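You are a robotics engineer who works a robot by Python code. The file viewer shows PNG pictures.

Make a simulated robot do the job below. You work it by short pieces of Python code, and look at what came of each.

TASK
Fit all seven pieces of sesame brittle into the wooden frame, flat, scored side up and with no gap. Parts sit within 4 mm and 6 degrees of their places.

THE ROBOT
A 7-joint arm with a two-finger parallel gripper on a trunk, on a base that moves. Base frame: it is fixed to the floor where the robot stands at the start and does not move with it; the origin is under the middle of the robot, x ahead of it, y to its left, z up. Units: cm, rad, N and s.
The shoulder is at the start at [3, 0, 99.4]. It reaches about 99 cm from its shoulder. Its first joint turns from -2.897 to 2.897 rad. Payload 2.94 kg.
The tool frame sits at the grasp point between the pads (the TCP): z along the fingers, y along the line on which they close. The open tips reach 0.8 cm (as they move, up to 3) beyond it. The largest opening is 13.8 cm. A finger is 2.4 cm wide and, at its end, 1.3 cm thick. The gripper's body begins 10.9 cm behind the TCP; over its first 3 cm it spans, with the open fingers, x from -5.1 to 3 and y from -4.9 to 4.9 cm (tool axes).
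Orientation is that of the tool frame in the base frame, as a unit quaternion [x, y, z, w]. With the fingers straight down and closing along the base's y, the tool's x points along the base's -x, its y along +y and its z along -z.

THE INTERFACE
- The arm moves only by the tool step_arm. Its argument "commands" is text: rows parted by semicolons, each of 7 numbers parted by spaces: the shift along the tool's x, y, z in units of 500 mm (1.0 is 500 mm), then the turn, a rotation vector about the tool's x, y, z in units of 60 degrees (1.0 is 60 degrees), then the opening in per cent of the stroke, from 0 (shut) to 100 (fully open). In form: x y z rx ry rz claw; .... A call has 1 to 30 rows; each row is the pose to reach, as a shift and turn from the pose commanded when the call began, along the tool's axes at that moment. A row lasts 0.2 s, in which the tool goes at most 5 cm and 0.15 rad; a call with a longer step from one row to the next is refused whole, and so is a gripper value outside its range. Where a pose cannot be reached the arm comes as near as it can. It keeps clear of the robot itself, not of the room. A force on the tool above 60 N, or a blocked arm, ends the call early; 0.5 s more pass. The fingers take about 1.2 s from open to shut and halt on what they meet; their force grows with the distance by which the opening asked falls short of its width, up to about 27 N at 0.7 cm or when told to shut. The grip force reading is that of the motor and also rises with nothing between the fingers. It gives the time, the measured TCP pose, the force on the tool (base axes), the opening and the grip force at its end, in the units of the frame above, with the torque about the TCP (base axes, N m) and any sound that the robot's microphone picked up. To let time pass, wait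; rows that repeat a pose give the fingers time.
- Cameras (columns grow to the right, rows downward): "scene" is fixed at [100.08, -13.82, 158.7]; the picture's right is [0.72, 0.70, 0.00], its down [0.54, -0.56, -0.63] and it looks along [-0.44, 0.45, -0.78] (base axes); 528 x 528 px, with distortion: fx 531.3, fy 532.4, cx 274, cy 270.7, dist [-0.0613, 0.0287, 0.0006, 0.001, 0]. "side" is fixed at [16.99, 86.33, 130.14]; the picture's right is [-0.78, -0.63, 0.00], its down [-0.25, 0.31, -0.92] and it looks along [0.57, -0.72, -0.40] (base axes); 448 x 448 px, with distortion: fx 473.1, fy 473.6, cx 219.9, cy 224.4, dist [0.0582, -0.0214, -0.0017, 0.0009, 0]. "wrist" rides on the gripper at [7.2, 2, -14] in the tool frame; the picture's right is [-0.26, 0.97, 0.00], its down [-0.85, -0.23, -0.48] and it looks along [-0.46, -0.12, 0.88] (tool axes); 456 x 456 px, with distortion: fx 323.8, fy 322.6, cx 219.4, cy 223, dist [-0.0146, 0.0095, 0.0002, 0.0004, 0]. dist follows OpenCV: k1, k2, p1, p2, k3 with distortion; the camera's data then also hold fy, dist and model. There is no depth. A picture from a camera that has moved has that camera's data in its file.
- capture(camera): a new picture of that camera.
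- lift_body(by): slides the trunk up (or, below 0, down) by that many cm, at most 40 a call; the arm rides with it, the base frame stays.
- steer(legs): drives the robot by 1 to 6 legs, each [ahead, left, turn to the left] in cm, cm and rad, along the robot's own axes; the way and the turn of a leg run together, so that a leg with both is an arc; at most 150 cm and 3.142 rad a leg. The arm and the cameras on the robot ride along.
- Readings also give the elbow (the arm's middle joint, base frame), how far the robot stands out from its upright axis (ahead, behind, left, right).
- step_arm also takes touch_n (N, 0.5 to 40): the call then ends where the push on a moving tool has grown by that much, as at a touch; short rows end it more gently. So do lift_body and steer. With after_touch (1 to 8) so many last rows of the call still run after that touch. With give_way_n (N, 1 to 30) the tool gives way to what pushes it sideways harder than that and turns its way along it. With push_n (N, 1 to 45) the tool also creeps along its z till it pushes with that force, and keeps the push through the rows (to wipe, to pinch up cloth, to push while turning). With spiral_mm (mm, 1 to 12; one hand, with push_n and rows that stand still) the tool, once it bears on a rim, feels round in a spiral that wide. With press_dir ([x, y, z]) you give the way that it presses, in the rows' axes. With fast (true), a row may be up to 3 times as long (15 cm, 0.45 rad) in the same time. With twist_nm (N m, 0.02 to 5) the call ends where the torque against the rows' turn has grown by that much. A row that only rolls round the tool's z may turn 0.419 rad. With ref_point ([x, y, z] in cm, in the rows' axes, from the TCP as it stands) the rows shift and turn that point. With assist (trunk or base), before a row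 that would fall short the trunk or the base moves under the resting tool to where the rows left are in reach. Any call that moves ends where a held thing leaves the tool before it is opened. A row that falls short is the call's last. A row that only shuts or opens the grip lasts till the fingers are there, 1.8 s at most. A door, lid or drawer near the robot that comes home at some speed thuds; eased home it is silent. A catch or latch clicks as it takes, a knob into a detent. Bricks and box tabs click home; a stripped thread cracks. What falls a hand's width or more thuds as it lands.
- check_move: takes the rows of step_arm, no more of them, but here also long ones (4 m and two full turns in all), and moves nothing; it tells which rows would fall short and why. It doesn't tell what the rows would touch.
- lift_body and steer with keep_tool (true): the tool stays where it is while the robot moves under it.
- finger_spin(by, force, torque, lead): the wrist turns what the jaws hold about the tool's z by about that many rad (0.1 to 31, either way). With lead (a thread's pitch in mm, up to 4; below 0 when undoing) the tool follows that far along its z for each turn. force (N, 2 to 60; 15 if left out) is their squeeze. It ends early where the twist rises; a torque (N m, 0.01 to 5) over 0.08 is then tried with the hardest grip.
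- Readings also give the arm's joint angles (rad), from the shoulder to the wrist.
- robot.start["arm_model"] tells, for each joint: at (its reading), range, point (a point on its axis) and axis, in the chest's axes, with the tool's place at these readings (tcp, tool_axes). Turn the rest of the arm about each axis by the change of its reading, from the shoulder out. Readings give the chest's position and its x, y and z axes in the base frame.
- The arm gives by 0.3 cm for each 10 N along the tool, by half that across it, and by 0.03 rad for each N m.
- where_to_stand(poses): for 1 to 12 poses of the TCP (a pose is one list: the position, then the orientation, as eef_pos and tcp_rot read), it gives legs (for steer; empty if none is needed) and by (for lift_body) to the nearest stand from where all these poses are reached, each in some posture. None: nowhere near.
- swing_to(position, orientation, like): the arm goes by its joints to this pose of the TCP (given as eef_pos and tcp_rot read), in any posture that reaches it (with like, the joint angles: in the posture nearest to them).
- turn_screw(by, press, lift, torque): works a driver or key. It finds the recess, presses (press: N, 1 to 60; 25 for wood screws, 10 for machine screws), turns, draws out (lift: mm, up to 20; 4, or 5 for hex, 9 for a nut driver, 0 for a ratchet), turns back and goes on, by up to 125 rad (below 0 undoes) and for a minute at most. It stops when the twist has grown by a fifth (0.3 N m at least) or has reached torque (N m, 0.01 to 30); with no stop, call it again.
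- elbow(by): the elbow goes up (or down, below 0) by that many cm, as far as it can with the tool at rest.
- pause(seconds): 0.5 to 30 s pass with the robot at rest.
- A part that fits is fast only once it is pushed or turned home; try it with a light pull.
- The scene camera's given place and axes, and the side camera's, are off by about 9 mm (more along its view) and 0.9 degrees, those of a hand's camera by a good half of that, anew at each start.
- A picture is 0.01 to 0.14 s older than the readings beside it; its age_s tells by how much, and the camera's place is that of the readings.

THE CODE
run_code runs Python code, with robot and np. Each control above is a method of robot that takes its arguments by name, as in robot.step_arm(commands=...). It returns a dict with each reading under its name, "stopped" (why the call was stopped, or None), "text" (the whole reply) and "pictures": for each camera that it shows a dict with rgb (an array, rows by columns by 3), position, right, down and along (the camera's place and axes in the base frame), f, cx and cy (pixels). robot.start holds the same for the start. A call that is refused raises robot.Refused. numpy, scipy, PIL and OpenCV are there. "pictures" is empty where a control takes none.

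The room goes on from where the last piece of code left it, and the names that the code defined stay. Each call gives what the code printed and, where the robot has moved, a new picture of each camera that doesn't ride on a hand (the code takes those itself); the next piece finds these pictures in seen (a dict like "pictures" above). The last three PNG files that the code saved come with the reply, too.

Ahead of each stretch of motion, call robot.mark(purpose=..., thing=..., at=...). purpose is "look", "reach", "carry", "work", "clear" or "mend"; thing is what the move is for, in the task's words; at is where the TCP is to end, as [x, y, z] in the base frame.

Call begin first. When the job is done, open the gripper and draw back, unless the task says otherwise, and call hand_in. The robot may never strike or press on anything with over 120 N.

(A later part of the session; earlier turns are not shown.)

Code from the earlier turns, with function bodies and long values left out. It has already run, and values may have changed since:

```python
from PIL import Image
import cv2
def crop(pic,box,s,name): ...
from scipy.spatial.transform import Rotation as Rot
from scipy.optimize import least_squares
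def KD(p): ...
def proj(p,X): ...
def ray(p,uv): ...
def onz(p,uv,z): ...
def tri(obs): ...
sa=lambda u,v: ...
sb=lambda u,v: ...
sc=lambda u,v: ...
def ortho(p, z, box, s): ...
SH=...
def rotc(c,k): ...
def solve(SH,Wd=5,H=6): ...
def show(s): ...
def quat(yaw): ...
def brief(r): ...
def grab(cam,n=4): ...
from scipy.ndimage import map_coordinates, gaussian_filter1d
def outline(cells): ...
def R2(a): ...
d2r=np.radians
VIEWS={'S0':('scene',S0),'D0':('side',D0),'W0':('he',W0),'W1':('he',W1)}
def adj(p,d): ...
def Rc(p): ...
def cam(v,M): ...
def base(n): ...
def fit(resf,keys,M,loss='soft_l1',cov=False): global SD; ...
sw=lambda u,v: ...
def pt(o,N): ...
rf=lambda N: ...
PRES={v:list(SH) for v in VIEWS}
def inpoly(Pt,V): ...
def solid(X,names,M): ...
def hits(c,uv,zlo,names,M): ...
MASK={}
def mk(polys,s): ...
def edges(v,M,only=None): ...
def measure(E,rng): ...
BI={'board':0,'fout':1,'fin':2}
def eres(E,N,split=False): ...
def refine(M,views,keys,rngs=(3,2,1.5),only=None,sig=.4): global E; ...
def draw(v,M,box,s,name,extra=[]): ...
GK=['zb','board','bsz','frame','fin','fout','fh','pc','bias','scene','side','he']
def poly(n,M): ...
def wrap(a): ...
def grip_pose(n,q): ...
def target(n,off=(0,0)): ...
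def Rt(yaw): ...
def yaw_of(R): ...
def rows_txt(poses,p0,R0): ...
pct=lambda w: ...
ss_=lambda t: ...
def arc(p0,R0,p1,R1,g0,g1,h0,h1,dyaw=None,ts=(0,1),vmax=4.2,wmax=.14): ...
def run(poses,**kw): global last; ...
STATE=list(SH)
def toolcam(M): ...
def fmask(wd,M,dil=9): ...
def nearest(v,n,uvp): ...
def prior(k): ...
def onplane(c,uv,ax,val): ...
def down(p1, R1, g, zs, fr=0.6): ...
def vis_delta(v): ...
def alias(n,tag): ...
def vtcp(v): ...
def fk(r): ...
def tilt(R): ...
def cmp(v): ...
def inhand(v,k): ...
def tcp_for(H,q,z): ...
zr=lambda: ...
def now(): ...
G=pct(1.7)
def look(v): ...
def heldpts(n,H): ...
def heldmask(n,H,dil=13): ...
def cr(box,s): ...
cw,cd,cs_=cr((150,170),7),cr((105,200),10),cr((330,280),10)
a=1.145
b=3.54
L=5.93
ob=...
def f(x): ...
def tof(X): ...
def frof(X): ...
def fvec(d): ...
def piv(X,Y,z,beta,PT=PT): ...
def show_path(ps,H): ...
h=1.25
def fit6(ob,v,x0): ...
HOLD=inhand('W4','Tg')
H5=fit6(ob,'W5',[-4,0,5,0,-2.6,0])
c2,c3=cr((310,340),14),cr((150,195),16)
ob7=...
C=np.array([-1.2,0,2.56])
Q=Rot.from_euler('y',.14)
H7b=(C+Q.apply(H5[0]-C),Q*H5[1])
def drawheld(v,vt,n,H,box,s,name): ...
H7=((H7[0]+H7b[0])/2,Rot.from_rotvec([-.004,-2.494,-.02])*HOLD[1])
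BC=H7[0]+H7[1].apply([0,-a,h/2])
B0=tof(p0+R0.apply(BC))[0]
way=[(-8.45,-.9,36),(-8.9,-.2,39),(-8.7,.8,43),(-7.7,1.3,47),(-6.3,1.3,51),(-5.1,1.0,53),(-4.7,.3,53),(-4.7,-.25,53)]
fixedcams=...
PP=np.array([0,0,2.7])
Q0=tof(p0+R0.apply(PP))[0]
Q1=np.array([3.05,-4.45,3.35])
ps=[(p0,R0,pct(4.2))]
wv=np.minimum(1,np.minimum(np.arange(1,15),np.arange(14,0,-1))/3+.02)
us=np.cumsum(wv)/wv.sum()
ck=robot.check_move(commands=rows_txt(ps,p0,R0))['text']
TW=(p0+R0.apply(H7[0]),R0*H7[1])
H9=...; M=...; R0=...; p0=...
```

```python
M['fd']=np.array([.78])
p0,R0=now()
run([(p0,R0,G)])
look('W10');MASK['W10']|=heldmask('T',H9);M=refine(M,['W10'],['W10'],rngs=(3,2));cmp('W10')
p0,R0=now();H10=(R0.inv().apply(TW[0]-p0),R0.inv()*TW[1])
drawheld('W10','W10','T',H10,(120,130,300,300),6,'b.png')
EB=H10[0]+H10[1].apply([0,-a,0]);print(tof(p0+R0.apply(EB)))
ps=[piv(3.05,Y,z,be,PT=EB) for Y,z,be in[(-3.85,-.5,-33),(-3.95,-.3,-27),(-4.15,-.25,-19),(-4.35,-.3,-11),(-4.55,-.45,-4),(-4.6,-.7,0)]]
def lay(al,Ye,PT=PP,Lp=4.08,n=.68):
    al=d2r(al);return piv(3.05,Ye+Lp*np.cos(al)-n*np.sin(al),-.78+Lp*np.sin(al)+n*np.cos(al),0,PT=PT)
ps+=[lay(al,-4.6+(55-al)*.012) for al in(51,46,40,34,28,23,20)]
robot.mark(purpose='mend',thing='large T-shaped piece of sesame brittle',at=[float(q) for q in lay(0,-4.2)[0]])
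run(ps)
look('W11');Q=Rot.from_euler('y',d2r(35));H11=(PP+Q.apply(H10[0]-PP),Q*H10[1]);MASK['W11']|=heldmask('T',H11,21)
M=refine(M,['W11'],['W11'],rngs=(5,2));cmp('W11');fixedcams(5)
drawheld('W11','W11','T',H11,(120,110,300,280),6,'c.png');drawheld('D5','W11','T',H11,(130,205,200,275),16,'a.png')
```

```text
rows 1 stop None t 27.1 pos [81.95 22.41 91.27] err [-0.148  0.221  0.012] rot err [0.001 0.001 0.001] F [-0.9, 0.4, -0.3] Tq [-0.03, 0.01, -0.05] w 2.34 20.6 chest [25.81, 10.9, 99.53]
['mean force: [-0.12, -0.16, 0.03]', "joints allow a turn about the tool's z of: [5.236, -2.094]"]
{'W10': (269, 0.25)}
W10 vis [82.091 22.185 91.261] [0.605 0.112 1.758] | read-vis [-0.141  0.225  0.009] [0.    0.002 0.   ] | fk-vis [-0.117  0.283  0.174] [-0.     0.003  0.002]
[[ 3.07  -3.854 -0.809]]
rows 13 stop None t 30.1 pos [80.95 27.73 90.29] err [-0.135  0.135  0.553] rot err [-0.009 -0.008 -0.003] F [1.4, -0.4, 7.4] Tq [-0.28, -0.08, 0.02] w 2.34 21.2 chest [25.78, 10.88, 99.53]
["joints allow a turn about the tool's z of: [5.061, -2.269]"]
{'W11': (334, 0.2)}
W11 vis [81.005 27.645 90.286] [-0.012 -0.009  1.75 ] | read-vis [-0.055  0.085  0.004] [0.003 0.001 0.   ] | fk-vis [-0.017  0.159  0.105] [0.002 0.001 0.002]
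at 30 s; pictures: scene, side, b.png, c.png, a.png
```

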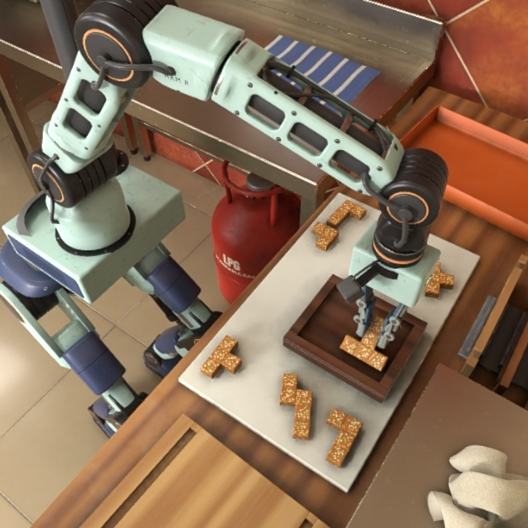

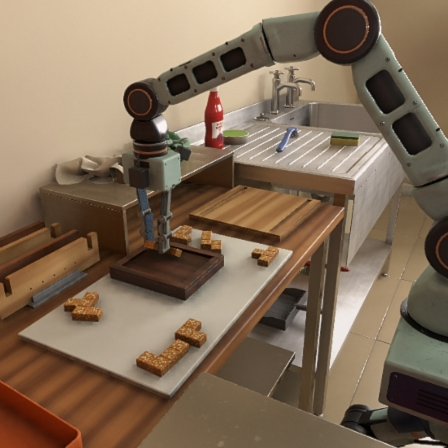

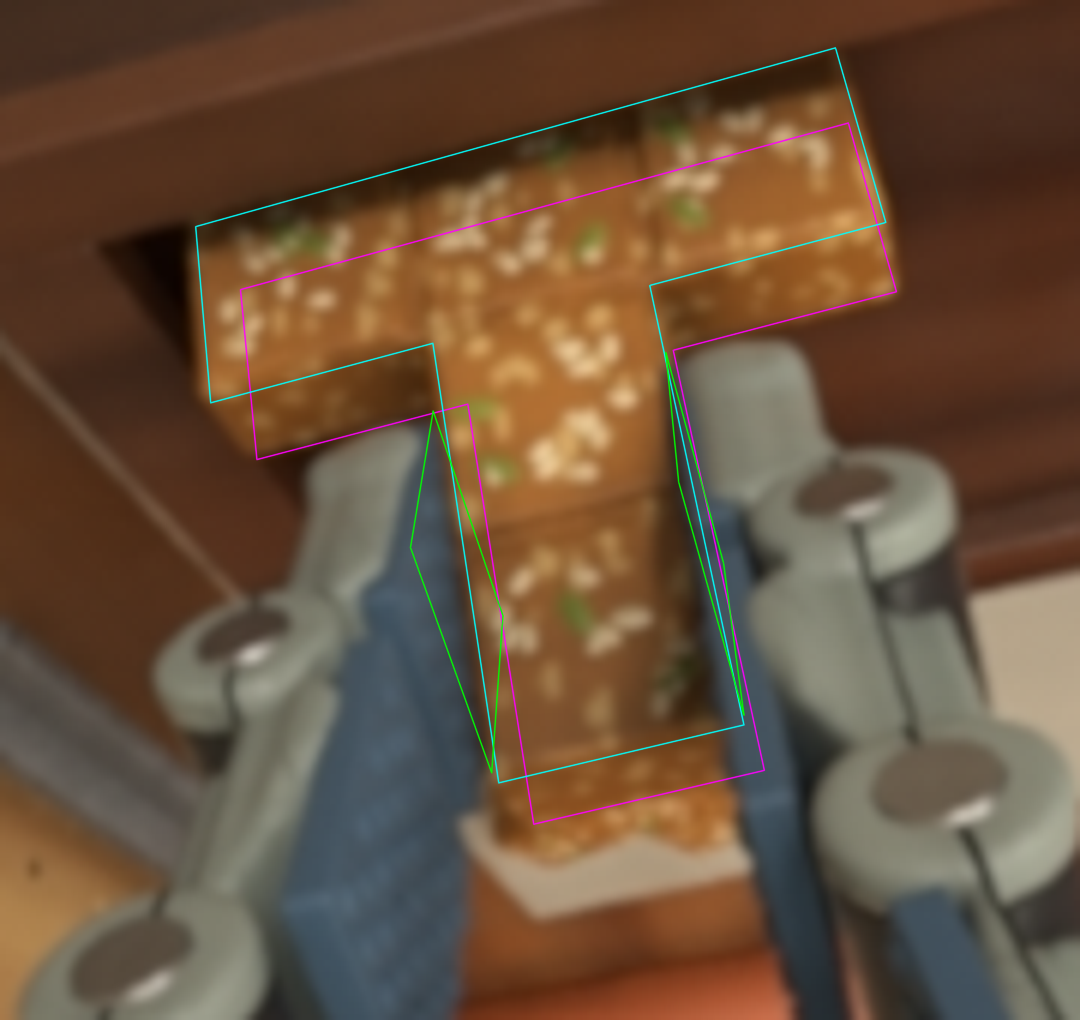

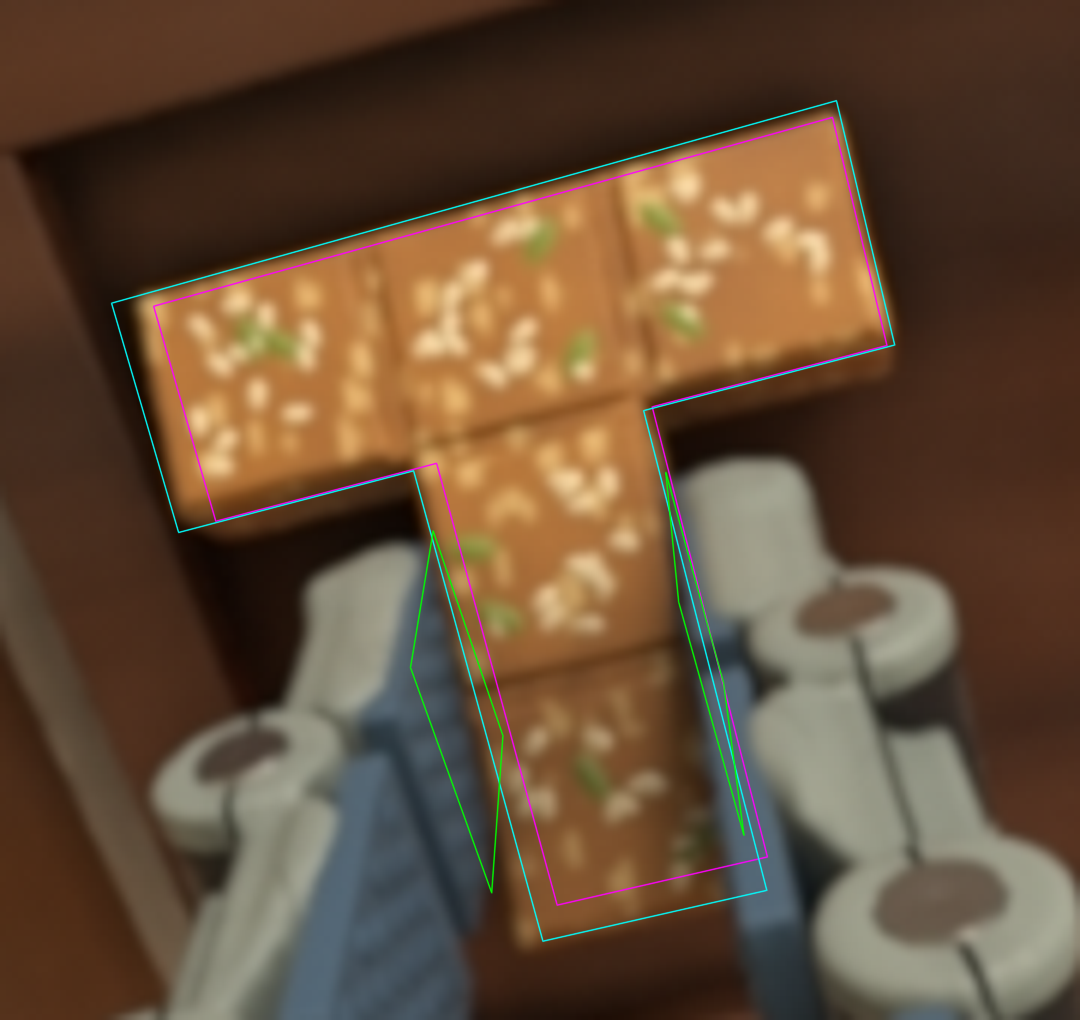

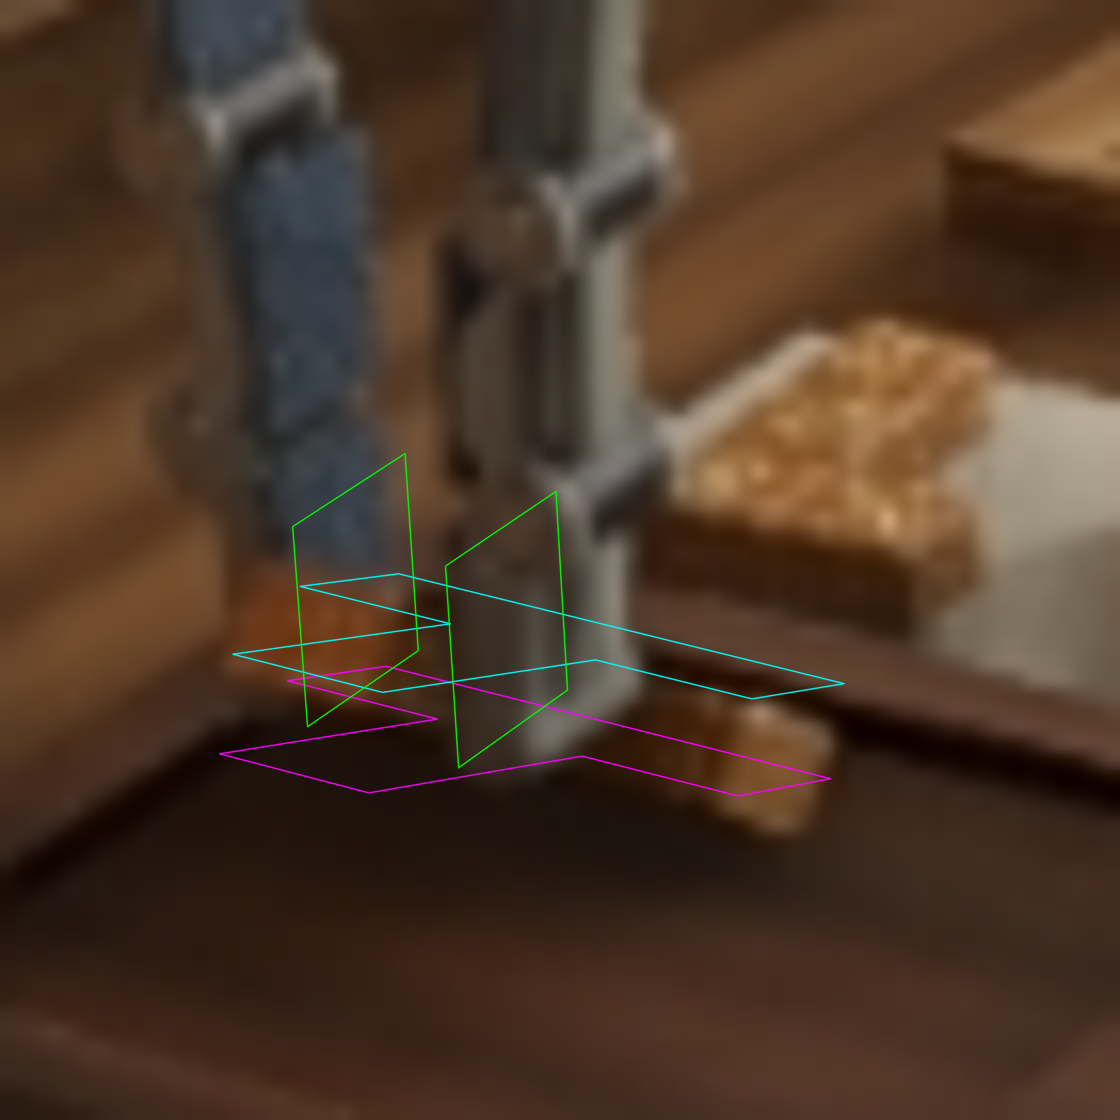

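```python
p0,R0=now();G2=pct(2.05)
ps=[(p0+fvec([0,dy,dz]),R0,G2) for dy,dz in[(.2,-.2),(.5,-.55),(.75,-.95),(.9,-1.3),(1.0,-1.55),(1.03,-1.75)]]
run(ps)
look('W12');STATE.append('T_0');M['T_0']=target('T',(-.55,1.9));PRES['W12']=list(STATE)
M=refine(M,['W12'],['W12'],rngs=(5,2),only=['fin','fout','board','F','La','N','V','Lb']);cmp('W12')
draw('W12',M,(0,0,456,456),2.4,'c.png');fixedcams(6);draw('D6',M,(130,215,200,285),16,'a.png')
```

```text
rows 6 stop None t 31.5 pos [80.74 28.74 88.22] err [-0.077  0.082 -0.316] rot err [0.005 0.007 0.   ] F [0.8, -1.7, 3.5] Tq [-0.17, 0.01, -0.02] w 2.34 9.4 chest [25.79, 10.88, 99.53]
["joints allow a turn about the tool's z of: [5.061, -2.269]"]
{'W12': (368, 0.25)}
W12 vis [80.793 28.655 88.218] [-0.009 -0.001  1.75 ] | read-vis [-0.053  0.085  0.002] [ 0.002 -0.001  0.   ] | fk-vis [-0.063  0.156  0.109] [0.003 0.001 0.   ]
at 32 s; pictures: scene, side, c.png, a.png
```

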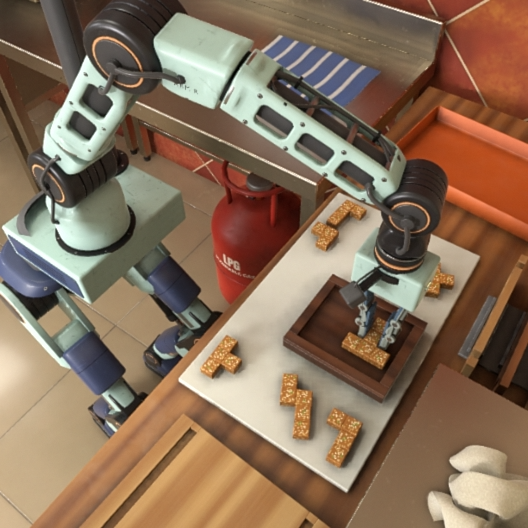

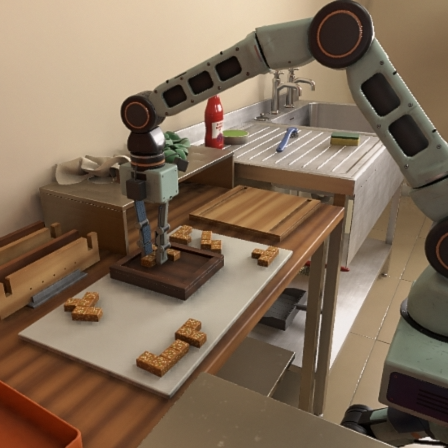

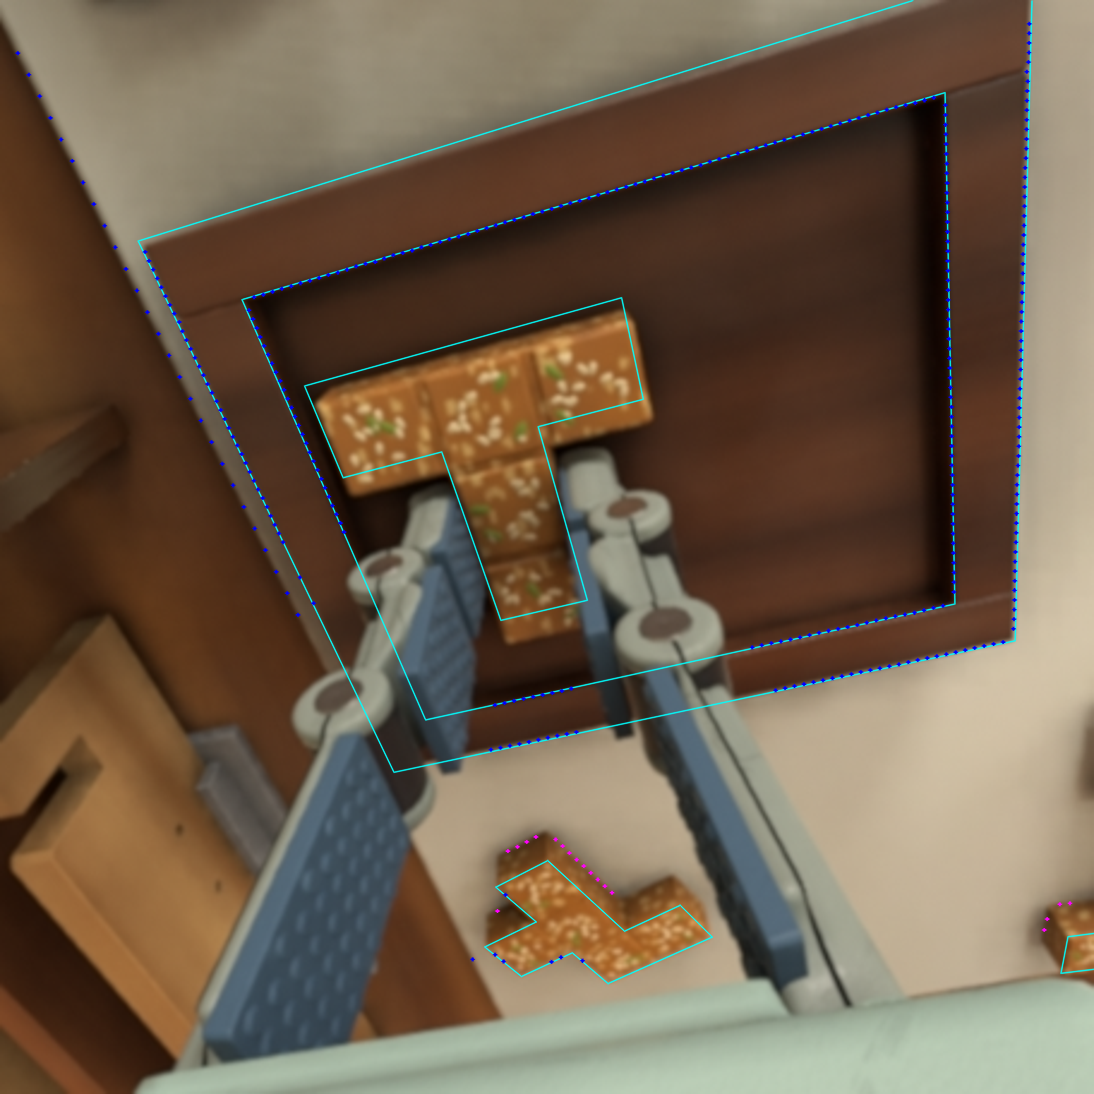

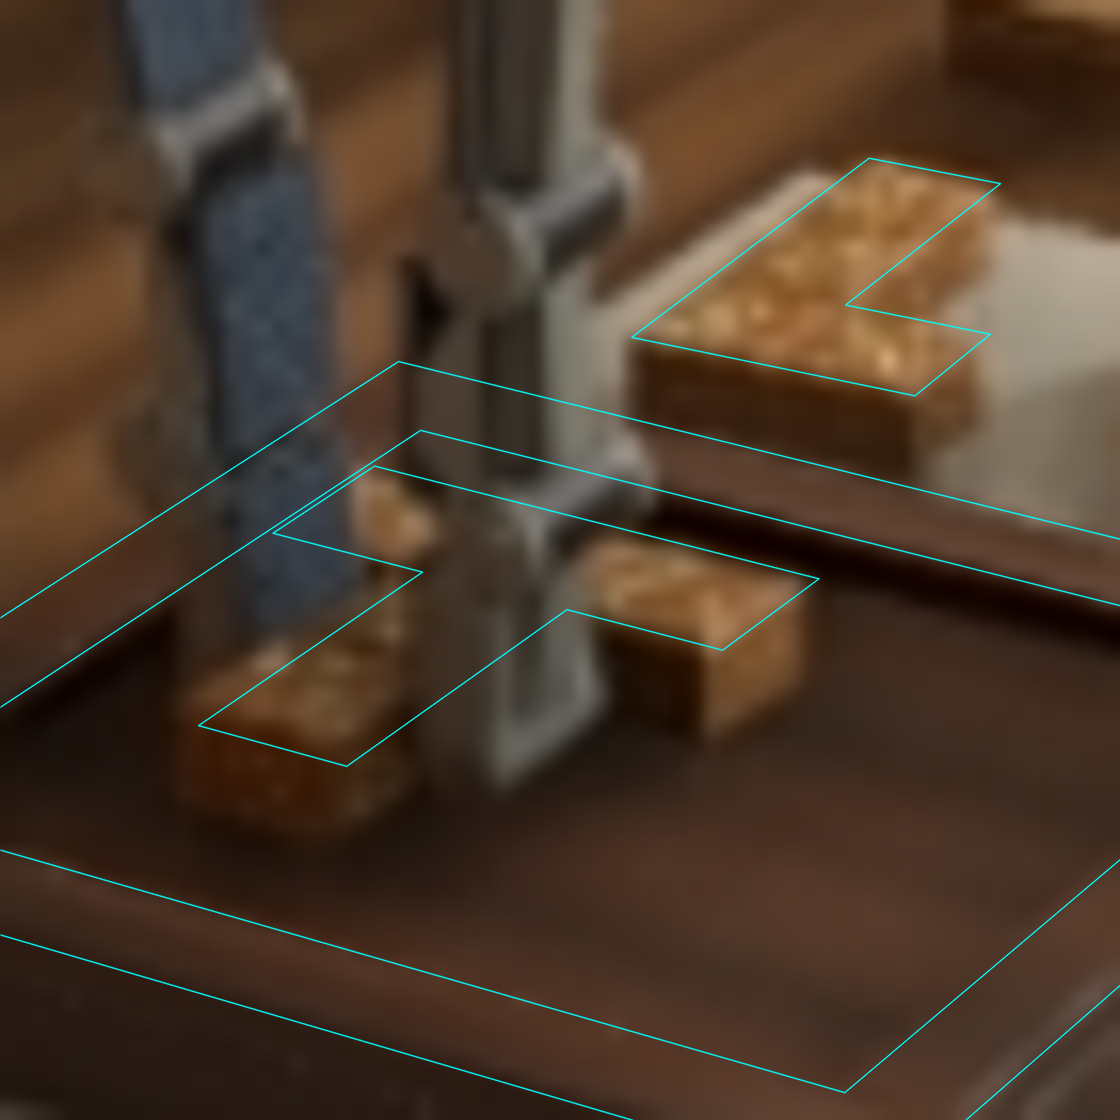

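```python
def held_edges(n,H,v,rng):
    c=toolcam(M);B,T_=heldpts(n,H);img=VIEWS[v][1]['img'];fm=fmask(VIEWS[v][1]['r']['grip_width'],M,5)
    S=4;sil=np.zeros((456*S,456*S),np.uint8);pa,pb=[np.round((proj(c,X)+.5)*S-.5).astype(np.int32) for X in(B,T_)]
    cv2.fillPoly(sil,[pa],1);cv2.fillPoly(sil,[pb],1)
    for i in range(len(pa)):cv2.fillConvexPoly(sil,cv2.convexHull(np.array([pa[i],pa[i-1],pb[i-1],pb[i]])),1)
    out=[];up=H[1].apply([0,0,1])
    for i in range(len(B)):
        j=(i+1)%len(B);t=B[j]-B[i];t/=np.linalg.norm(t);no=np.cross(t,up);front=(c['position']-B[i])@no>0
        A_,B_=(B[i],B[j]) if front else (T_[i],T_[j]);ln=np.linalg.norm(np.diff(proj(c,[A_,B_]),axis=0))
        if ln<10:continue
        ns=int((ln-6)/4);ts=(3+(np.arange(ns)+.5)*(ln-6)/ns)/ln;X=A_+(B_-A_)*ts[:,None];uv=proj(c,X)
        tg=proj(c,X+t*.02)-uv;tg/=np.linalg.norm(tg,axis=1)[:,None];nn=np.c_[-tg[:,1],tg[:,0]];nn*=np.sign(((proj(c,X+no*.02)-uv)*nn).sum(1))[:,None]
        ok=((uv>8)&(uv<447)).all(1);ix=np.clip(uv,0,455).astype(int);ok&=~fm[ix[:,1],ix[:,0]]
        for d_ in(1,4):
            q=np.clip(np.round((uv+nn*d_+.5)*S-.5),0,456*S-1).astype(int);ok&=sil[q[:,1],q[:,0]]==0
        if ok.any():out.append(dict(v=v,n=n+'_h',i=i,l=0 if front else 1,t=ts[ok],uv=uv[ok],nn=nn[ok],tg=tg[ok]))
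    return measure(out,rng)
def fit_held(n,H,v,rngs=(6,3,2),sd=(.3,.3,.3,.1,.1,.05)):
    global EH
    c=toolcam(M);H0=H;x=np.zeros(6)
    mv=lambda x:(PP+Rot.from_rotvec(x[3:]).apply(H0[0]-PP)+x[:3],Rot.from_rotvec(x[3:])*H0[1])
    for rg in rngs:
        EH=held_edges(n,mv(x),v,rg)
        def f(x):
            P_=heldpts(n,mv(x));r=[]
            for e in EH:
                V=P_[e['l']];A_,B_=V[e['i']],V[(e['i']+1)%len(V)]
                r.append(((proj(c,A_+(B_-A_)*e['t'][:,None])-e['m'])*e['nn']).sum(1)+HB)
            r=np.concatenate(r)/.35;return np.r_[np.sign(r)*np.sqrt(2.25*np.log1p(r*r/2.25)),x/np.array(sd)]
        s=least_squares(f,x);x=s.x
    print('held change',x,'sd',np.sqrt(np.diag(np.linalg.inv(s.jac.T@s.jac))),'n',len(s.fun)-6,'res',round(np.median(abs(s.fun[:-6]))*1.48*.35,2))
    return mv(x)
HB=-.17
print('check at first grip');_=fit_held('T',HOLD,'W4')
Q=Rot.from_euler('y',-.08);H12=(PP+Q.apply(HOLD[0]-PP)+[0,0,-.3],Q*HOLD[1])
for HB in(-.17,-.6):
    Hx=fit_held('T',H12,'W12');p0,R0=now();print(tof(p0+R0.apply(heldpts('T',Hx)[0])))
drawheld('W12','W12','T',Hx,(120,110,300,280),6,'c.png');drawheld('D6','W12','T',Hx,(130,215,200,285),16,'a.png');drawheld('S6','W12','T',Hx,(330,305,410,375),14,'b.png')
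```

```text
check at first grip
held change [-0.012 -0.005  0.04   0.016  0.002  0.004] sd [0.007 0.008 0.021 0.01  0.004 0.003] n 65 res 0.13
held change [ 0.183  0.018 -0.362  0.004  0.022  0.007] sd [0.007 0.009 0.022 0.01  0.004 0.003] n 65 res 0.1
[[-0.612 -3.538 -0.57 ]
 [ 6.462 -3.599 -0.521]
 [ 6.48  -1.329 -0.419]
 [ 4.08  -1.308 -0.436]
 [ 4.12   3.488 -0.221]
 [ 1.847  3.508 -0.236]
 [ 1.807 -1.288 -0.451]
 [-0.593 -1.268 -0.468]]
held change [ 0.239  0.039 -0.5   -0.01   0.028  0.005] sd [0.008 0.01  0.022 0.01  0.005 0.003] n 65 res 0.14
[[-0.634 -3.603 -0.357]
 [ 6.439 -3.651 -0.404]
 [ 6.455 -1.38  -0.318]
 [ 4.055 -1.364 -0.302]
 [ 4.088  3.434 -0.119]
 [ 1.816  3.449 -0.104]
 [ 1.782 -1.349 -0.287]
 [-0.619 -1.332 -0.271]]
at 32 s; pictures: c.png, a.png, b.png
```

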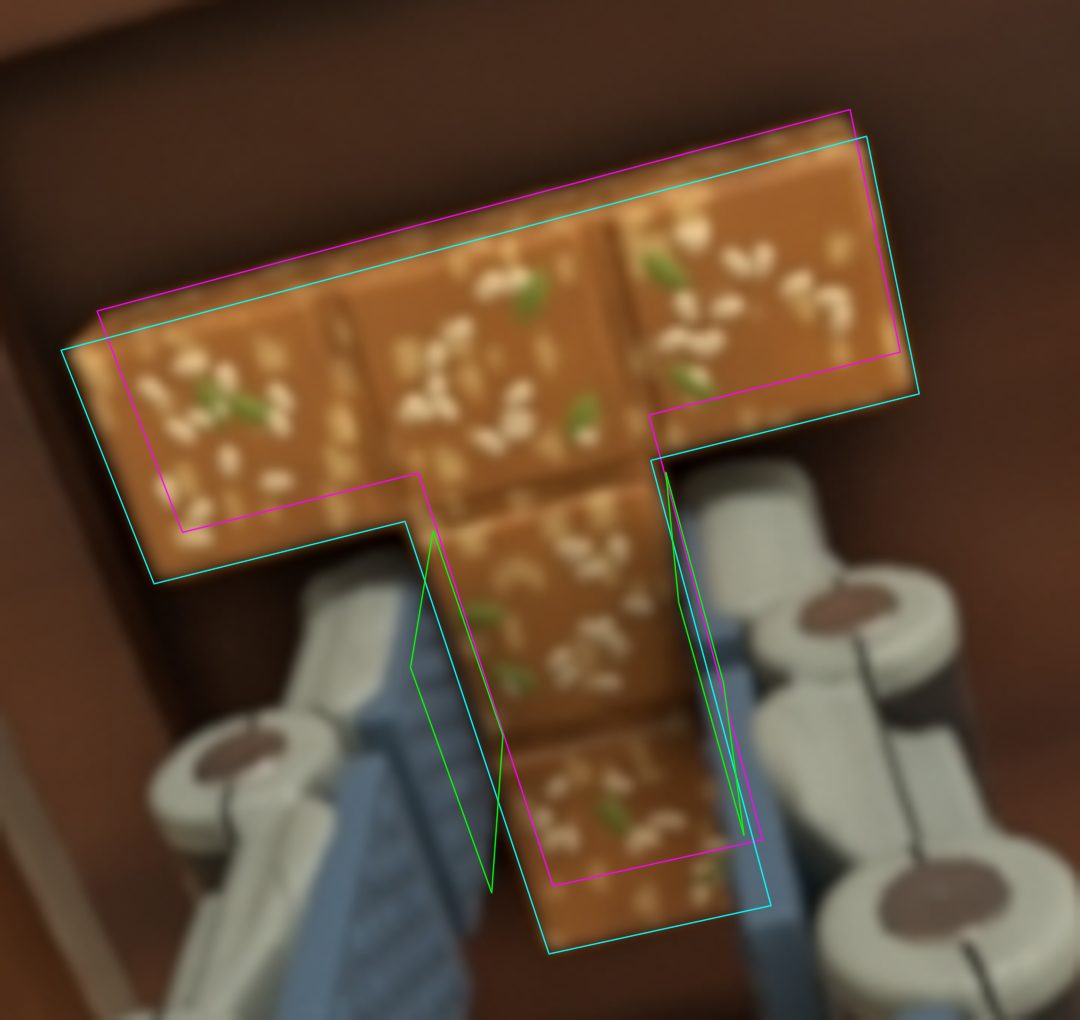

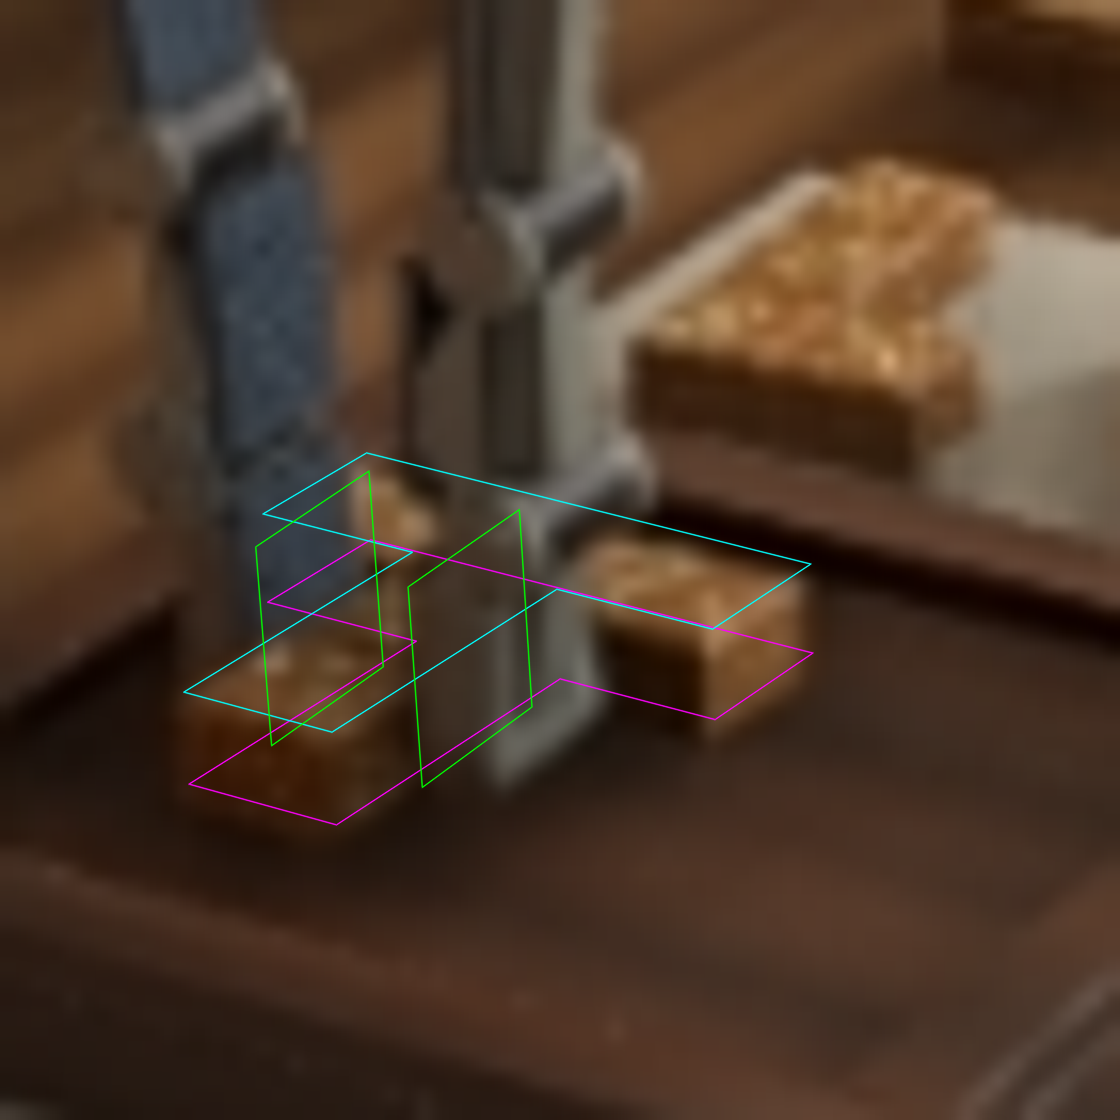

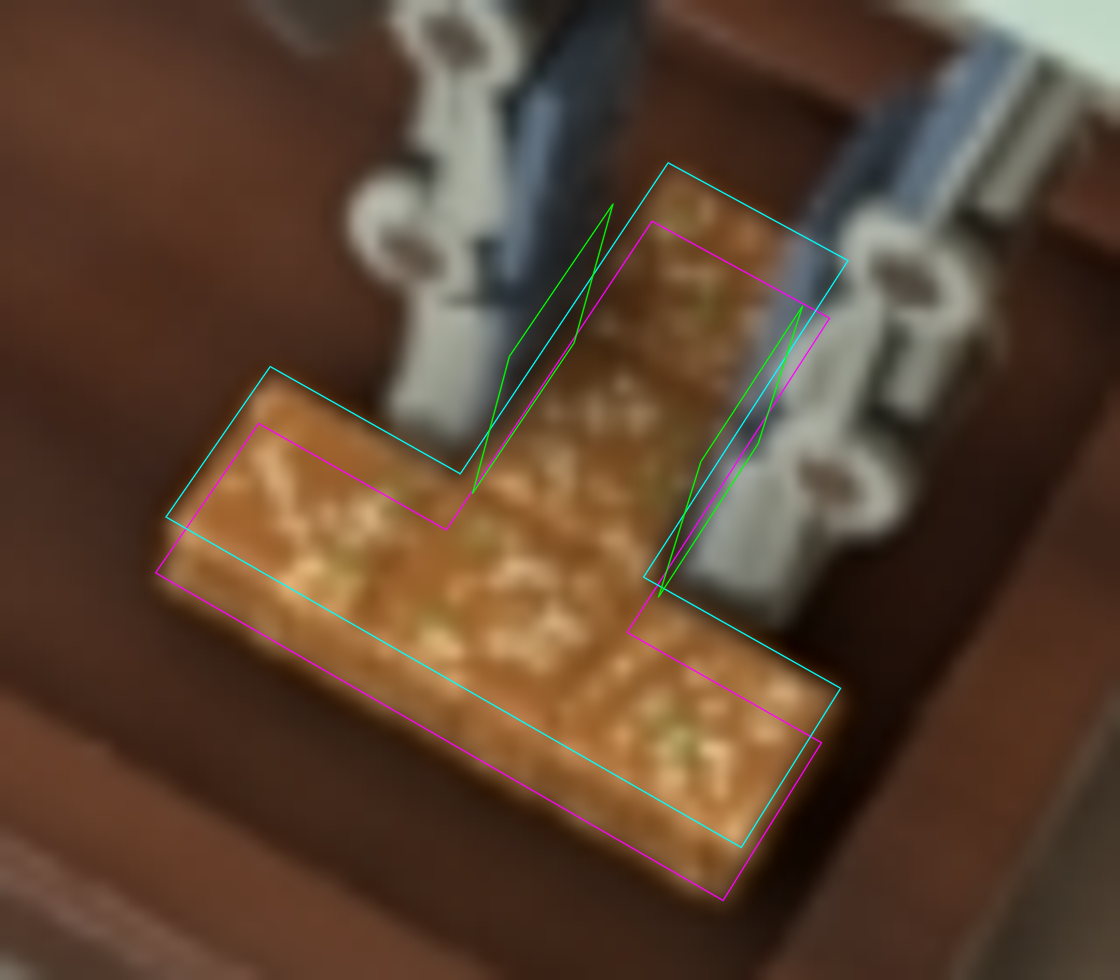

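```python
def lin(v):
    p=VIEWS[v][1]
    if 'lin' not in p:
        x=p['img']/255;p['lin']=np.where(x<.04045,x/12.92,((x+.055)/1.055)**2.4).astype(np.float32)
    return p['lin']
def measure(E,rng):
    out=[]
    for e in E:
        img=lin(e['v']);ss=np.arange(-rng-2,rng+2.01,.25);tt=np.arange(-2,2.1,1)
        G_=e['uv'][:,None,None,:]+e['nn'][:,None,None,:]*ss[None,:,None,None]+e['tg'][:,None,None,:]*tt[None,None,:,None]
        pr=np.stack([map_coordinates(img[...,k],[G_[...,1],G_[...,0]],order=1,mode='nearest').mean(2) for k in range(3)],-1)
        n=e['n']
        if n=='board': f=-pr[...,2];th=.02
        elif n=='fout': f=pr[...,1];th=.01
        elif n=='fin': f=-pr[...,0];th=.003
        elif '_' in n: f=-(pr[...,0]-1.3*pr[...,1]);th=.006
        else: f=-(pr[...,0]-1.3*pr[...,1]);th=.006
        g=gaussian_filter1d(f,2.5,axis=1,order=1)*4
        j=g[:,8:-8].argmax(1)+8;r=np.arange(len(j));a_,b_,c_=g[r,j-1],g[r,j],g[r,j+1]
        ok=(b_>th)&(b_>=a_)&(b_>=c_);off=ss[j]+.25*.5*(a_-c_)/np.minimum(a_-2*b_+c_,-1e-12)
        if ok.any():
            q=dict(e);q['m']=e['uv']+e['nn']*off[:,None]
            for k in('t','uv','nn','tg','m'):q[k]=q[k][ok]
            out.append(q)
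    return out
WV=['W0','W1','W2','W3','W4','W5','W6','W7','W8','W9','W11']
M=refine(M,['S0','D0']+WV,GK+list(SH)+['Tg']+WV,rngs=(2,1.5))
for k in SD:print(k,M[k],SD[k])
print(toolcam(M)['position'])
import collections
acc=collections.defaultdict(list)
for e in E: acc[(e['n'] if e['n'] in BI else 'pc',e['i'] if e['n'] in('fin','fout') else 0,bool(e['front']))]+=list(eres([e],M))
for k in sorted(acc):print(k,len(acc[k]),round(np.median(acc[k]),2))
M=refine(M,['W12'],['W12'],rngs=(2,),only=['fin','fout','board','F','La','N','V','Lb']);cmp('W12')
HB=M['bias'][3];HOLD=inhand('W4','Tg');_=fit_held('T',HOLD,'W4')
Hx=fit_held('T',H12,'W12');p0,R0=now();print(tof(p0+R0.apply(heldpts('T',Hx)[0])))
crop(VIEWS['W12'][1],(330,20,440,130),10,'a.png');crop(VIEWS['W9'][1],(0,0,456,456),2.5,'b.png');crop(VIEWS['W8'][1],(0,0,456,456),2.5,'c.png')
```

```text
{'S0': (298, 0.28), 'D0': (143, 0.21), 'W0': (99, 0.21), 'W1': (376, 0.27), 'W2': (303, 0.16), 'W3': (304, 0.19), 'W4': (272, 0.16), 'W5': (300, 0.16), 'W6': (311, 0.16), 'W7': (246, 0.17), 'W8': (277, 0.24), 'W9': (257, 0.26), 'W11': (323, 0.18)}
zb [83.113] [0.05]
board [73.151 30.281  0.189] [0.044 0.035 0.001]
bsz [29.678 49.589] [0.046 0.07 ]
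frame [77.874 27.653  0.184] [0.046 0.033 0.001]
fin [14.769 12.249] [0.024 0.02 ]
fout [17.814 15.479] [0.028 0.028]
fh [2.605] [0.011]
pc [2.406 0.114 1.393] [0.004 0.003 0.009]
bias [-0.51  -0.677  0.73   0.058] [0.089 0.073 0.058 0.037]
scene [ 0.632  0.354  1.756 -0.013 -0.008 -0.011] [0.122 0.122 0.125 0.001 0.001 0.001]
side [ 0.661 -0.639 -0.336 -0.011 -0.009  0.006] [0.149 0.179 0.18  0.002 0.002 0.002]
he [ 0.096 -0.756 -1.131  0.001  0.006  0.002] [0.046 0.036 0.046 0.001 0.001 0.001]
La [87.178 15.722  0.244] [0.055 0.042 0.002]
Lb [58.323 49.284  0.119] [0.045 0.043 0.002]
V [60.693 41.368  0.178] [0.042 0.037 0.002]
t [65.166  9.986  0.226] [0.048 0.043 0.003]
T [70.319 44.57   0.24 ] [0.044 0.038 0.002]
F [80.072 46.199  0.563] [0.049 0.041 0.002]
N [79.374 14.086  0.661] [0.051 0.041 0.002]
Tg [70.231 44.537  0.246] [0.045 0.038 0.002]
W0 [ 0.061 -0.103  0.177 -0.001 -0.002 -0.003] [0.097 0.082 0.094 0.002 0.002 0.001]
W1 [ 0.035 -0.066 -0.016 -0.001 -0.002 -0.001] [0.046 0.041 0.031 0.001 0.001 0.001]
W2 [ 0.069 -0.047 -0.038  0.002 -0.002  0.   ] [0.027 0.027 0.021 0.001 0.001 0.001]
W3 [ 0.014  0.017 -0.104 -0.001 -0.002  0.001] [0.026 0.025 0.023 0.001 0.001 0.001]
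W4 [ 0.038  0.032  0.02   0.    -0.001  0.   ] [0.027 0.025 0.023 0.001 0.001 0.001]
W5 [-0.047 -0.025  0.05  -0.     0.001  0.001] [0.024 0.022 0.018 0.001 0.001 0.001]
W6 [ 0.056  0.047  0.062  0.001  0.001 -0.002] [0.024 0.022 0.018 0.001 0.001 0.001]
W7 [-0.051 -0.    -0.005 -0.003  0.003  0.001] [0.029 0.033 0.023 0.001 0.001 0.001]
W8 [-0.062 -0.01   0.089 -0.     0.002 -0.   ] [0.026 0.038 0.029 0.001 0.001 0.001]
W9 [-0.067  0.005 -0.051 -0.    -0.     0.001] [0.028 0.031 0.035 0.001 0.001 0.001]
W11 [ 0.01   0.043 -0.038  0.002  0.001  0.   ] [0.024 0.021 0.018 0.001 0.001 0.001]
[  8.267   2.387 -14.473]
('board', 0, False) 388 -0.0
('fin', 0, False) 8 -0.32
('fin', 0, True) 122 -0.29
('fin', 1, False) 15 0.0
('fin', 1, True) 81 -0.22
('fin', 2, False) 285 0.02
('fin', 2, True) 56 0.58
('fin', 3, False) 37 -0.05
('fin', 3, True) 251 0.09
('fout', 0, False) 57 0.22
('fout', 0, True) 106 0.17
('fout', 1, False) 65 -0.18
('fout', 1, True) 1 0.01
('fout', 2, False) 163 -0.23
('fout', 2, True) 18 0.11
('fout', 3, False) 299 0.01
('fout', 3, True) 50 0.25
('pc', 0, False) 841 0.02
('pc', 0, True) 666 -0.03
{'W12': (395, 0.29)}
W12 vis [80.789 28.672 88.252] [-0.009 -0.001  1.75 ] | read-vis [-0.049  0.068 -0.032] [ 0.002 -0.001  0.001] | fk-vis [-0.059  0.139  0.074] [0.003 0.001 0.   ]
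held change [ 0.003  0.003 -0.009  0.004 -0.008 -0.001] sd [0.007 0.008 0.023 0.01  0.004 0.003] n 71 res 0.12
held change [ 0.137  0.102 -0.128  0.018  0.014  0.011] sd [0.007 0.011 0.023 0.011 0.004 0.003] n 72 res 0.13
[[-0.565 -3.475 -0.782]
 [ 6.422 -3.567 -0.635]
 [ 6.448 -1.393 -0.521]
 [ 4.043 -1.361 -0.571]
 [ 4.101  3.444 -0.318]
 [ 1.924  3.473 -0.364]
 [ 1.866 -1.332 -0.617]
 [-0.539 -1.301 -0.667]]
at 32 s; pictures: a.png, b.png, c.png
```

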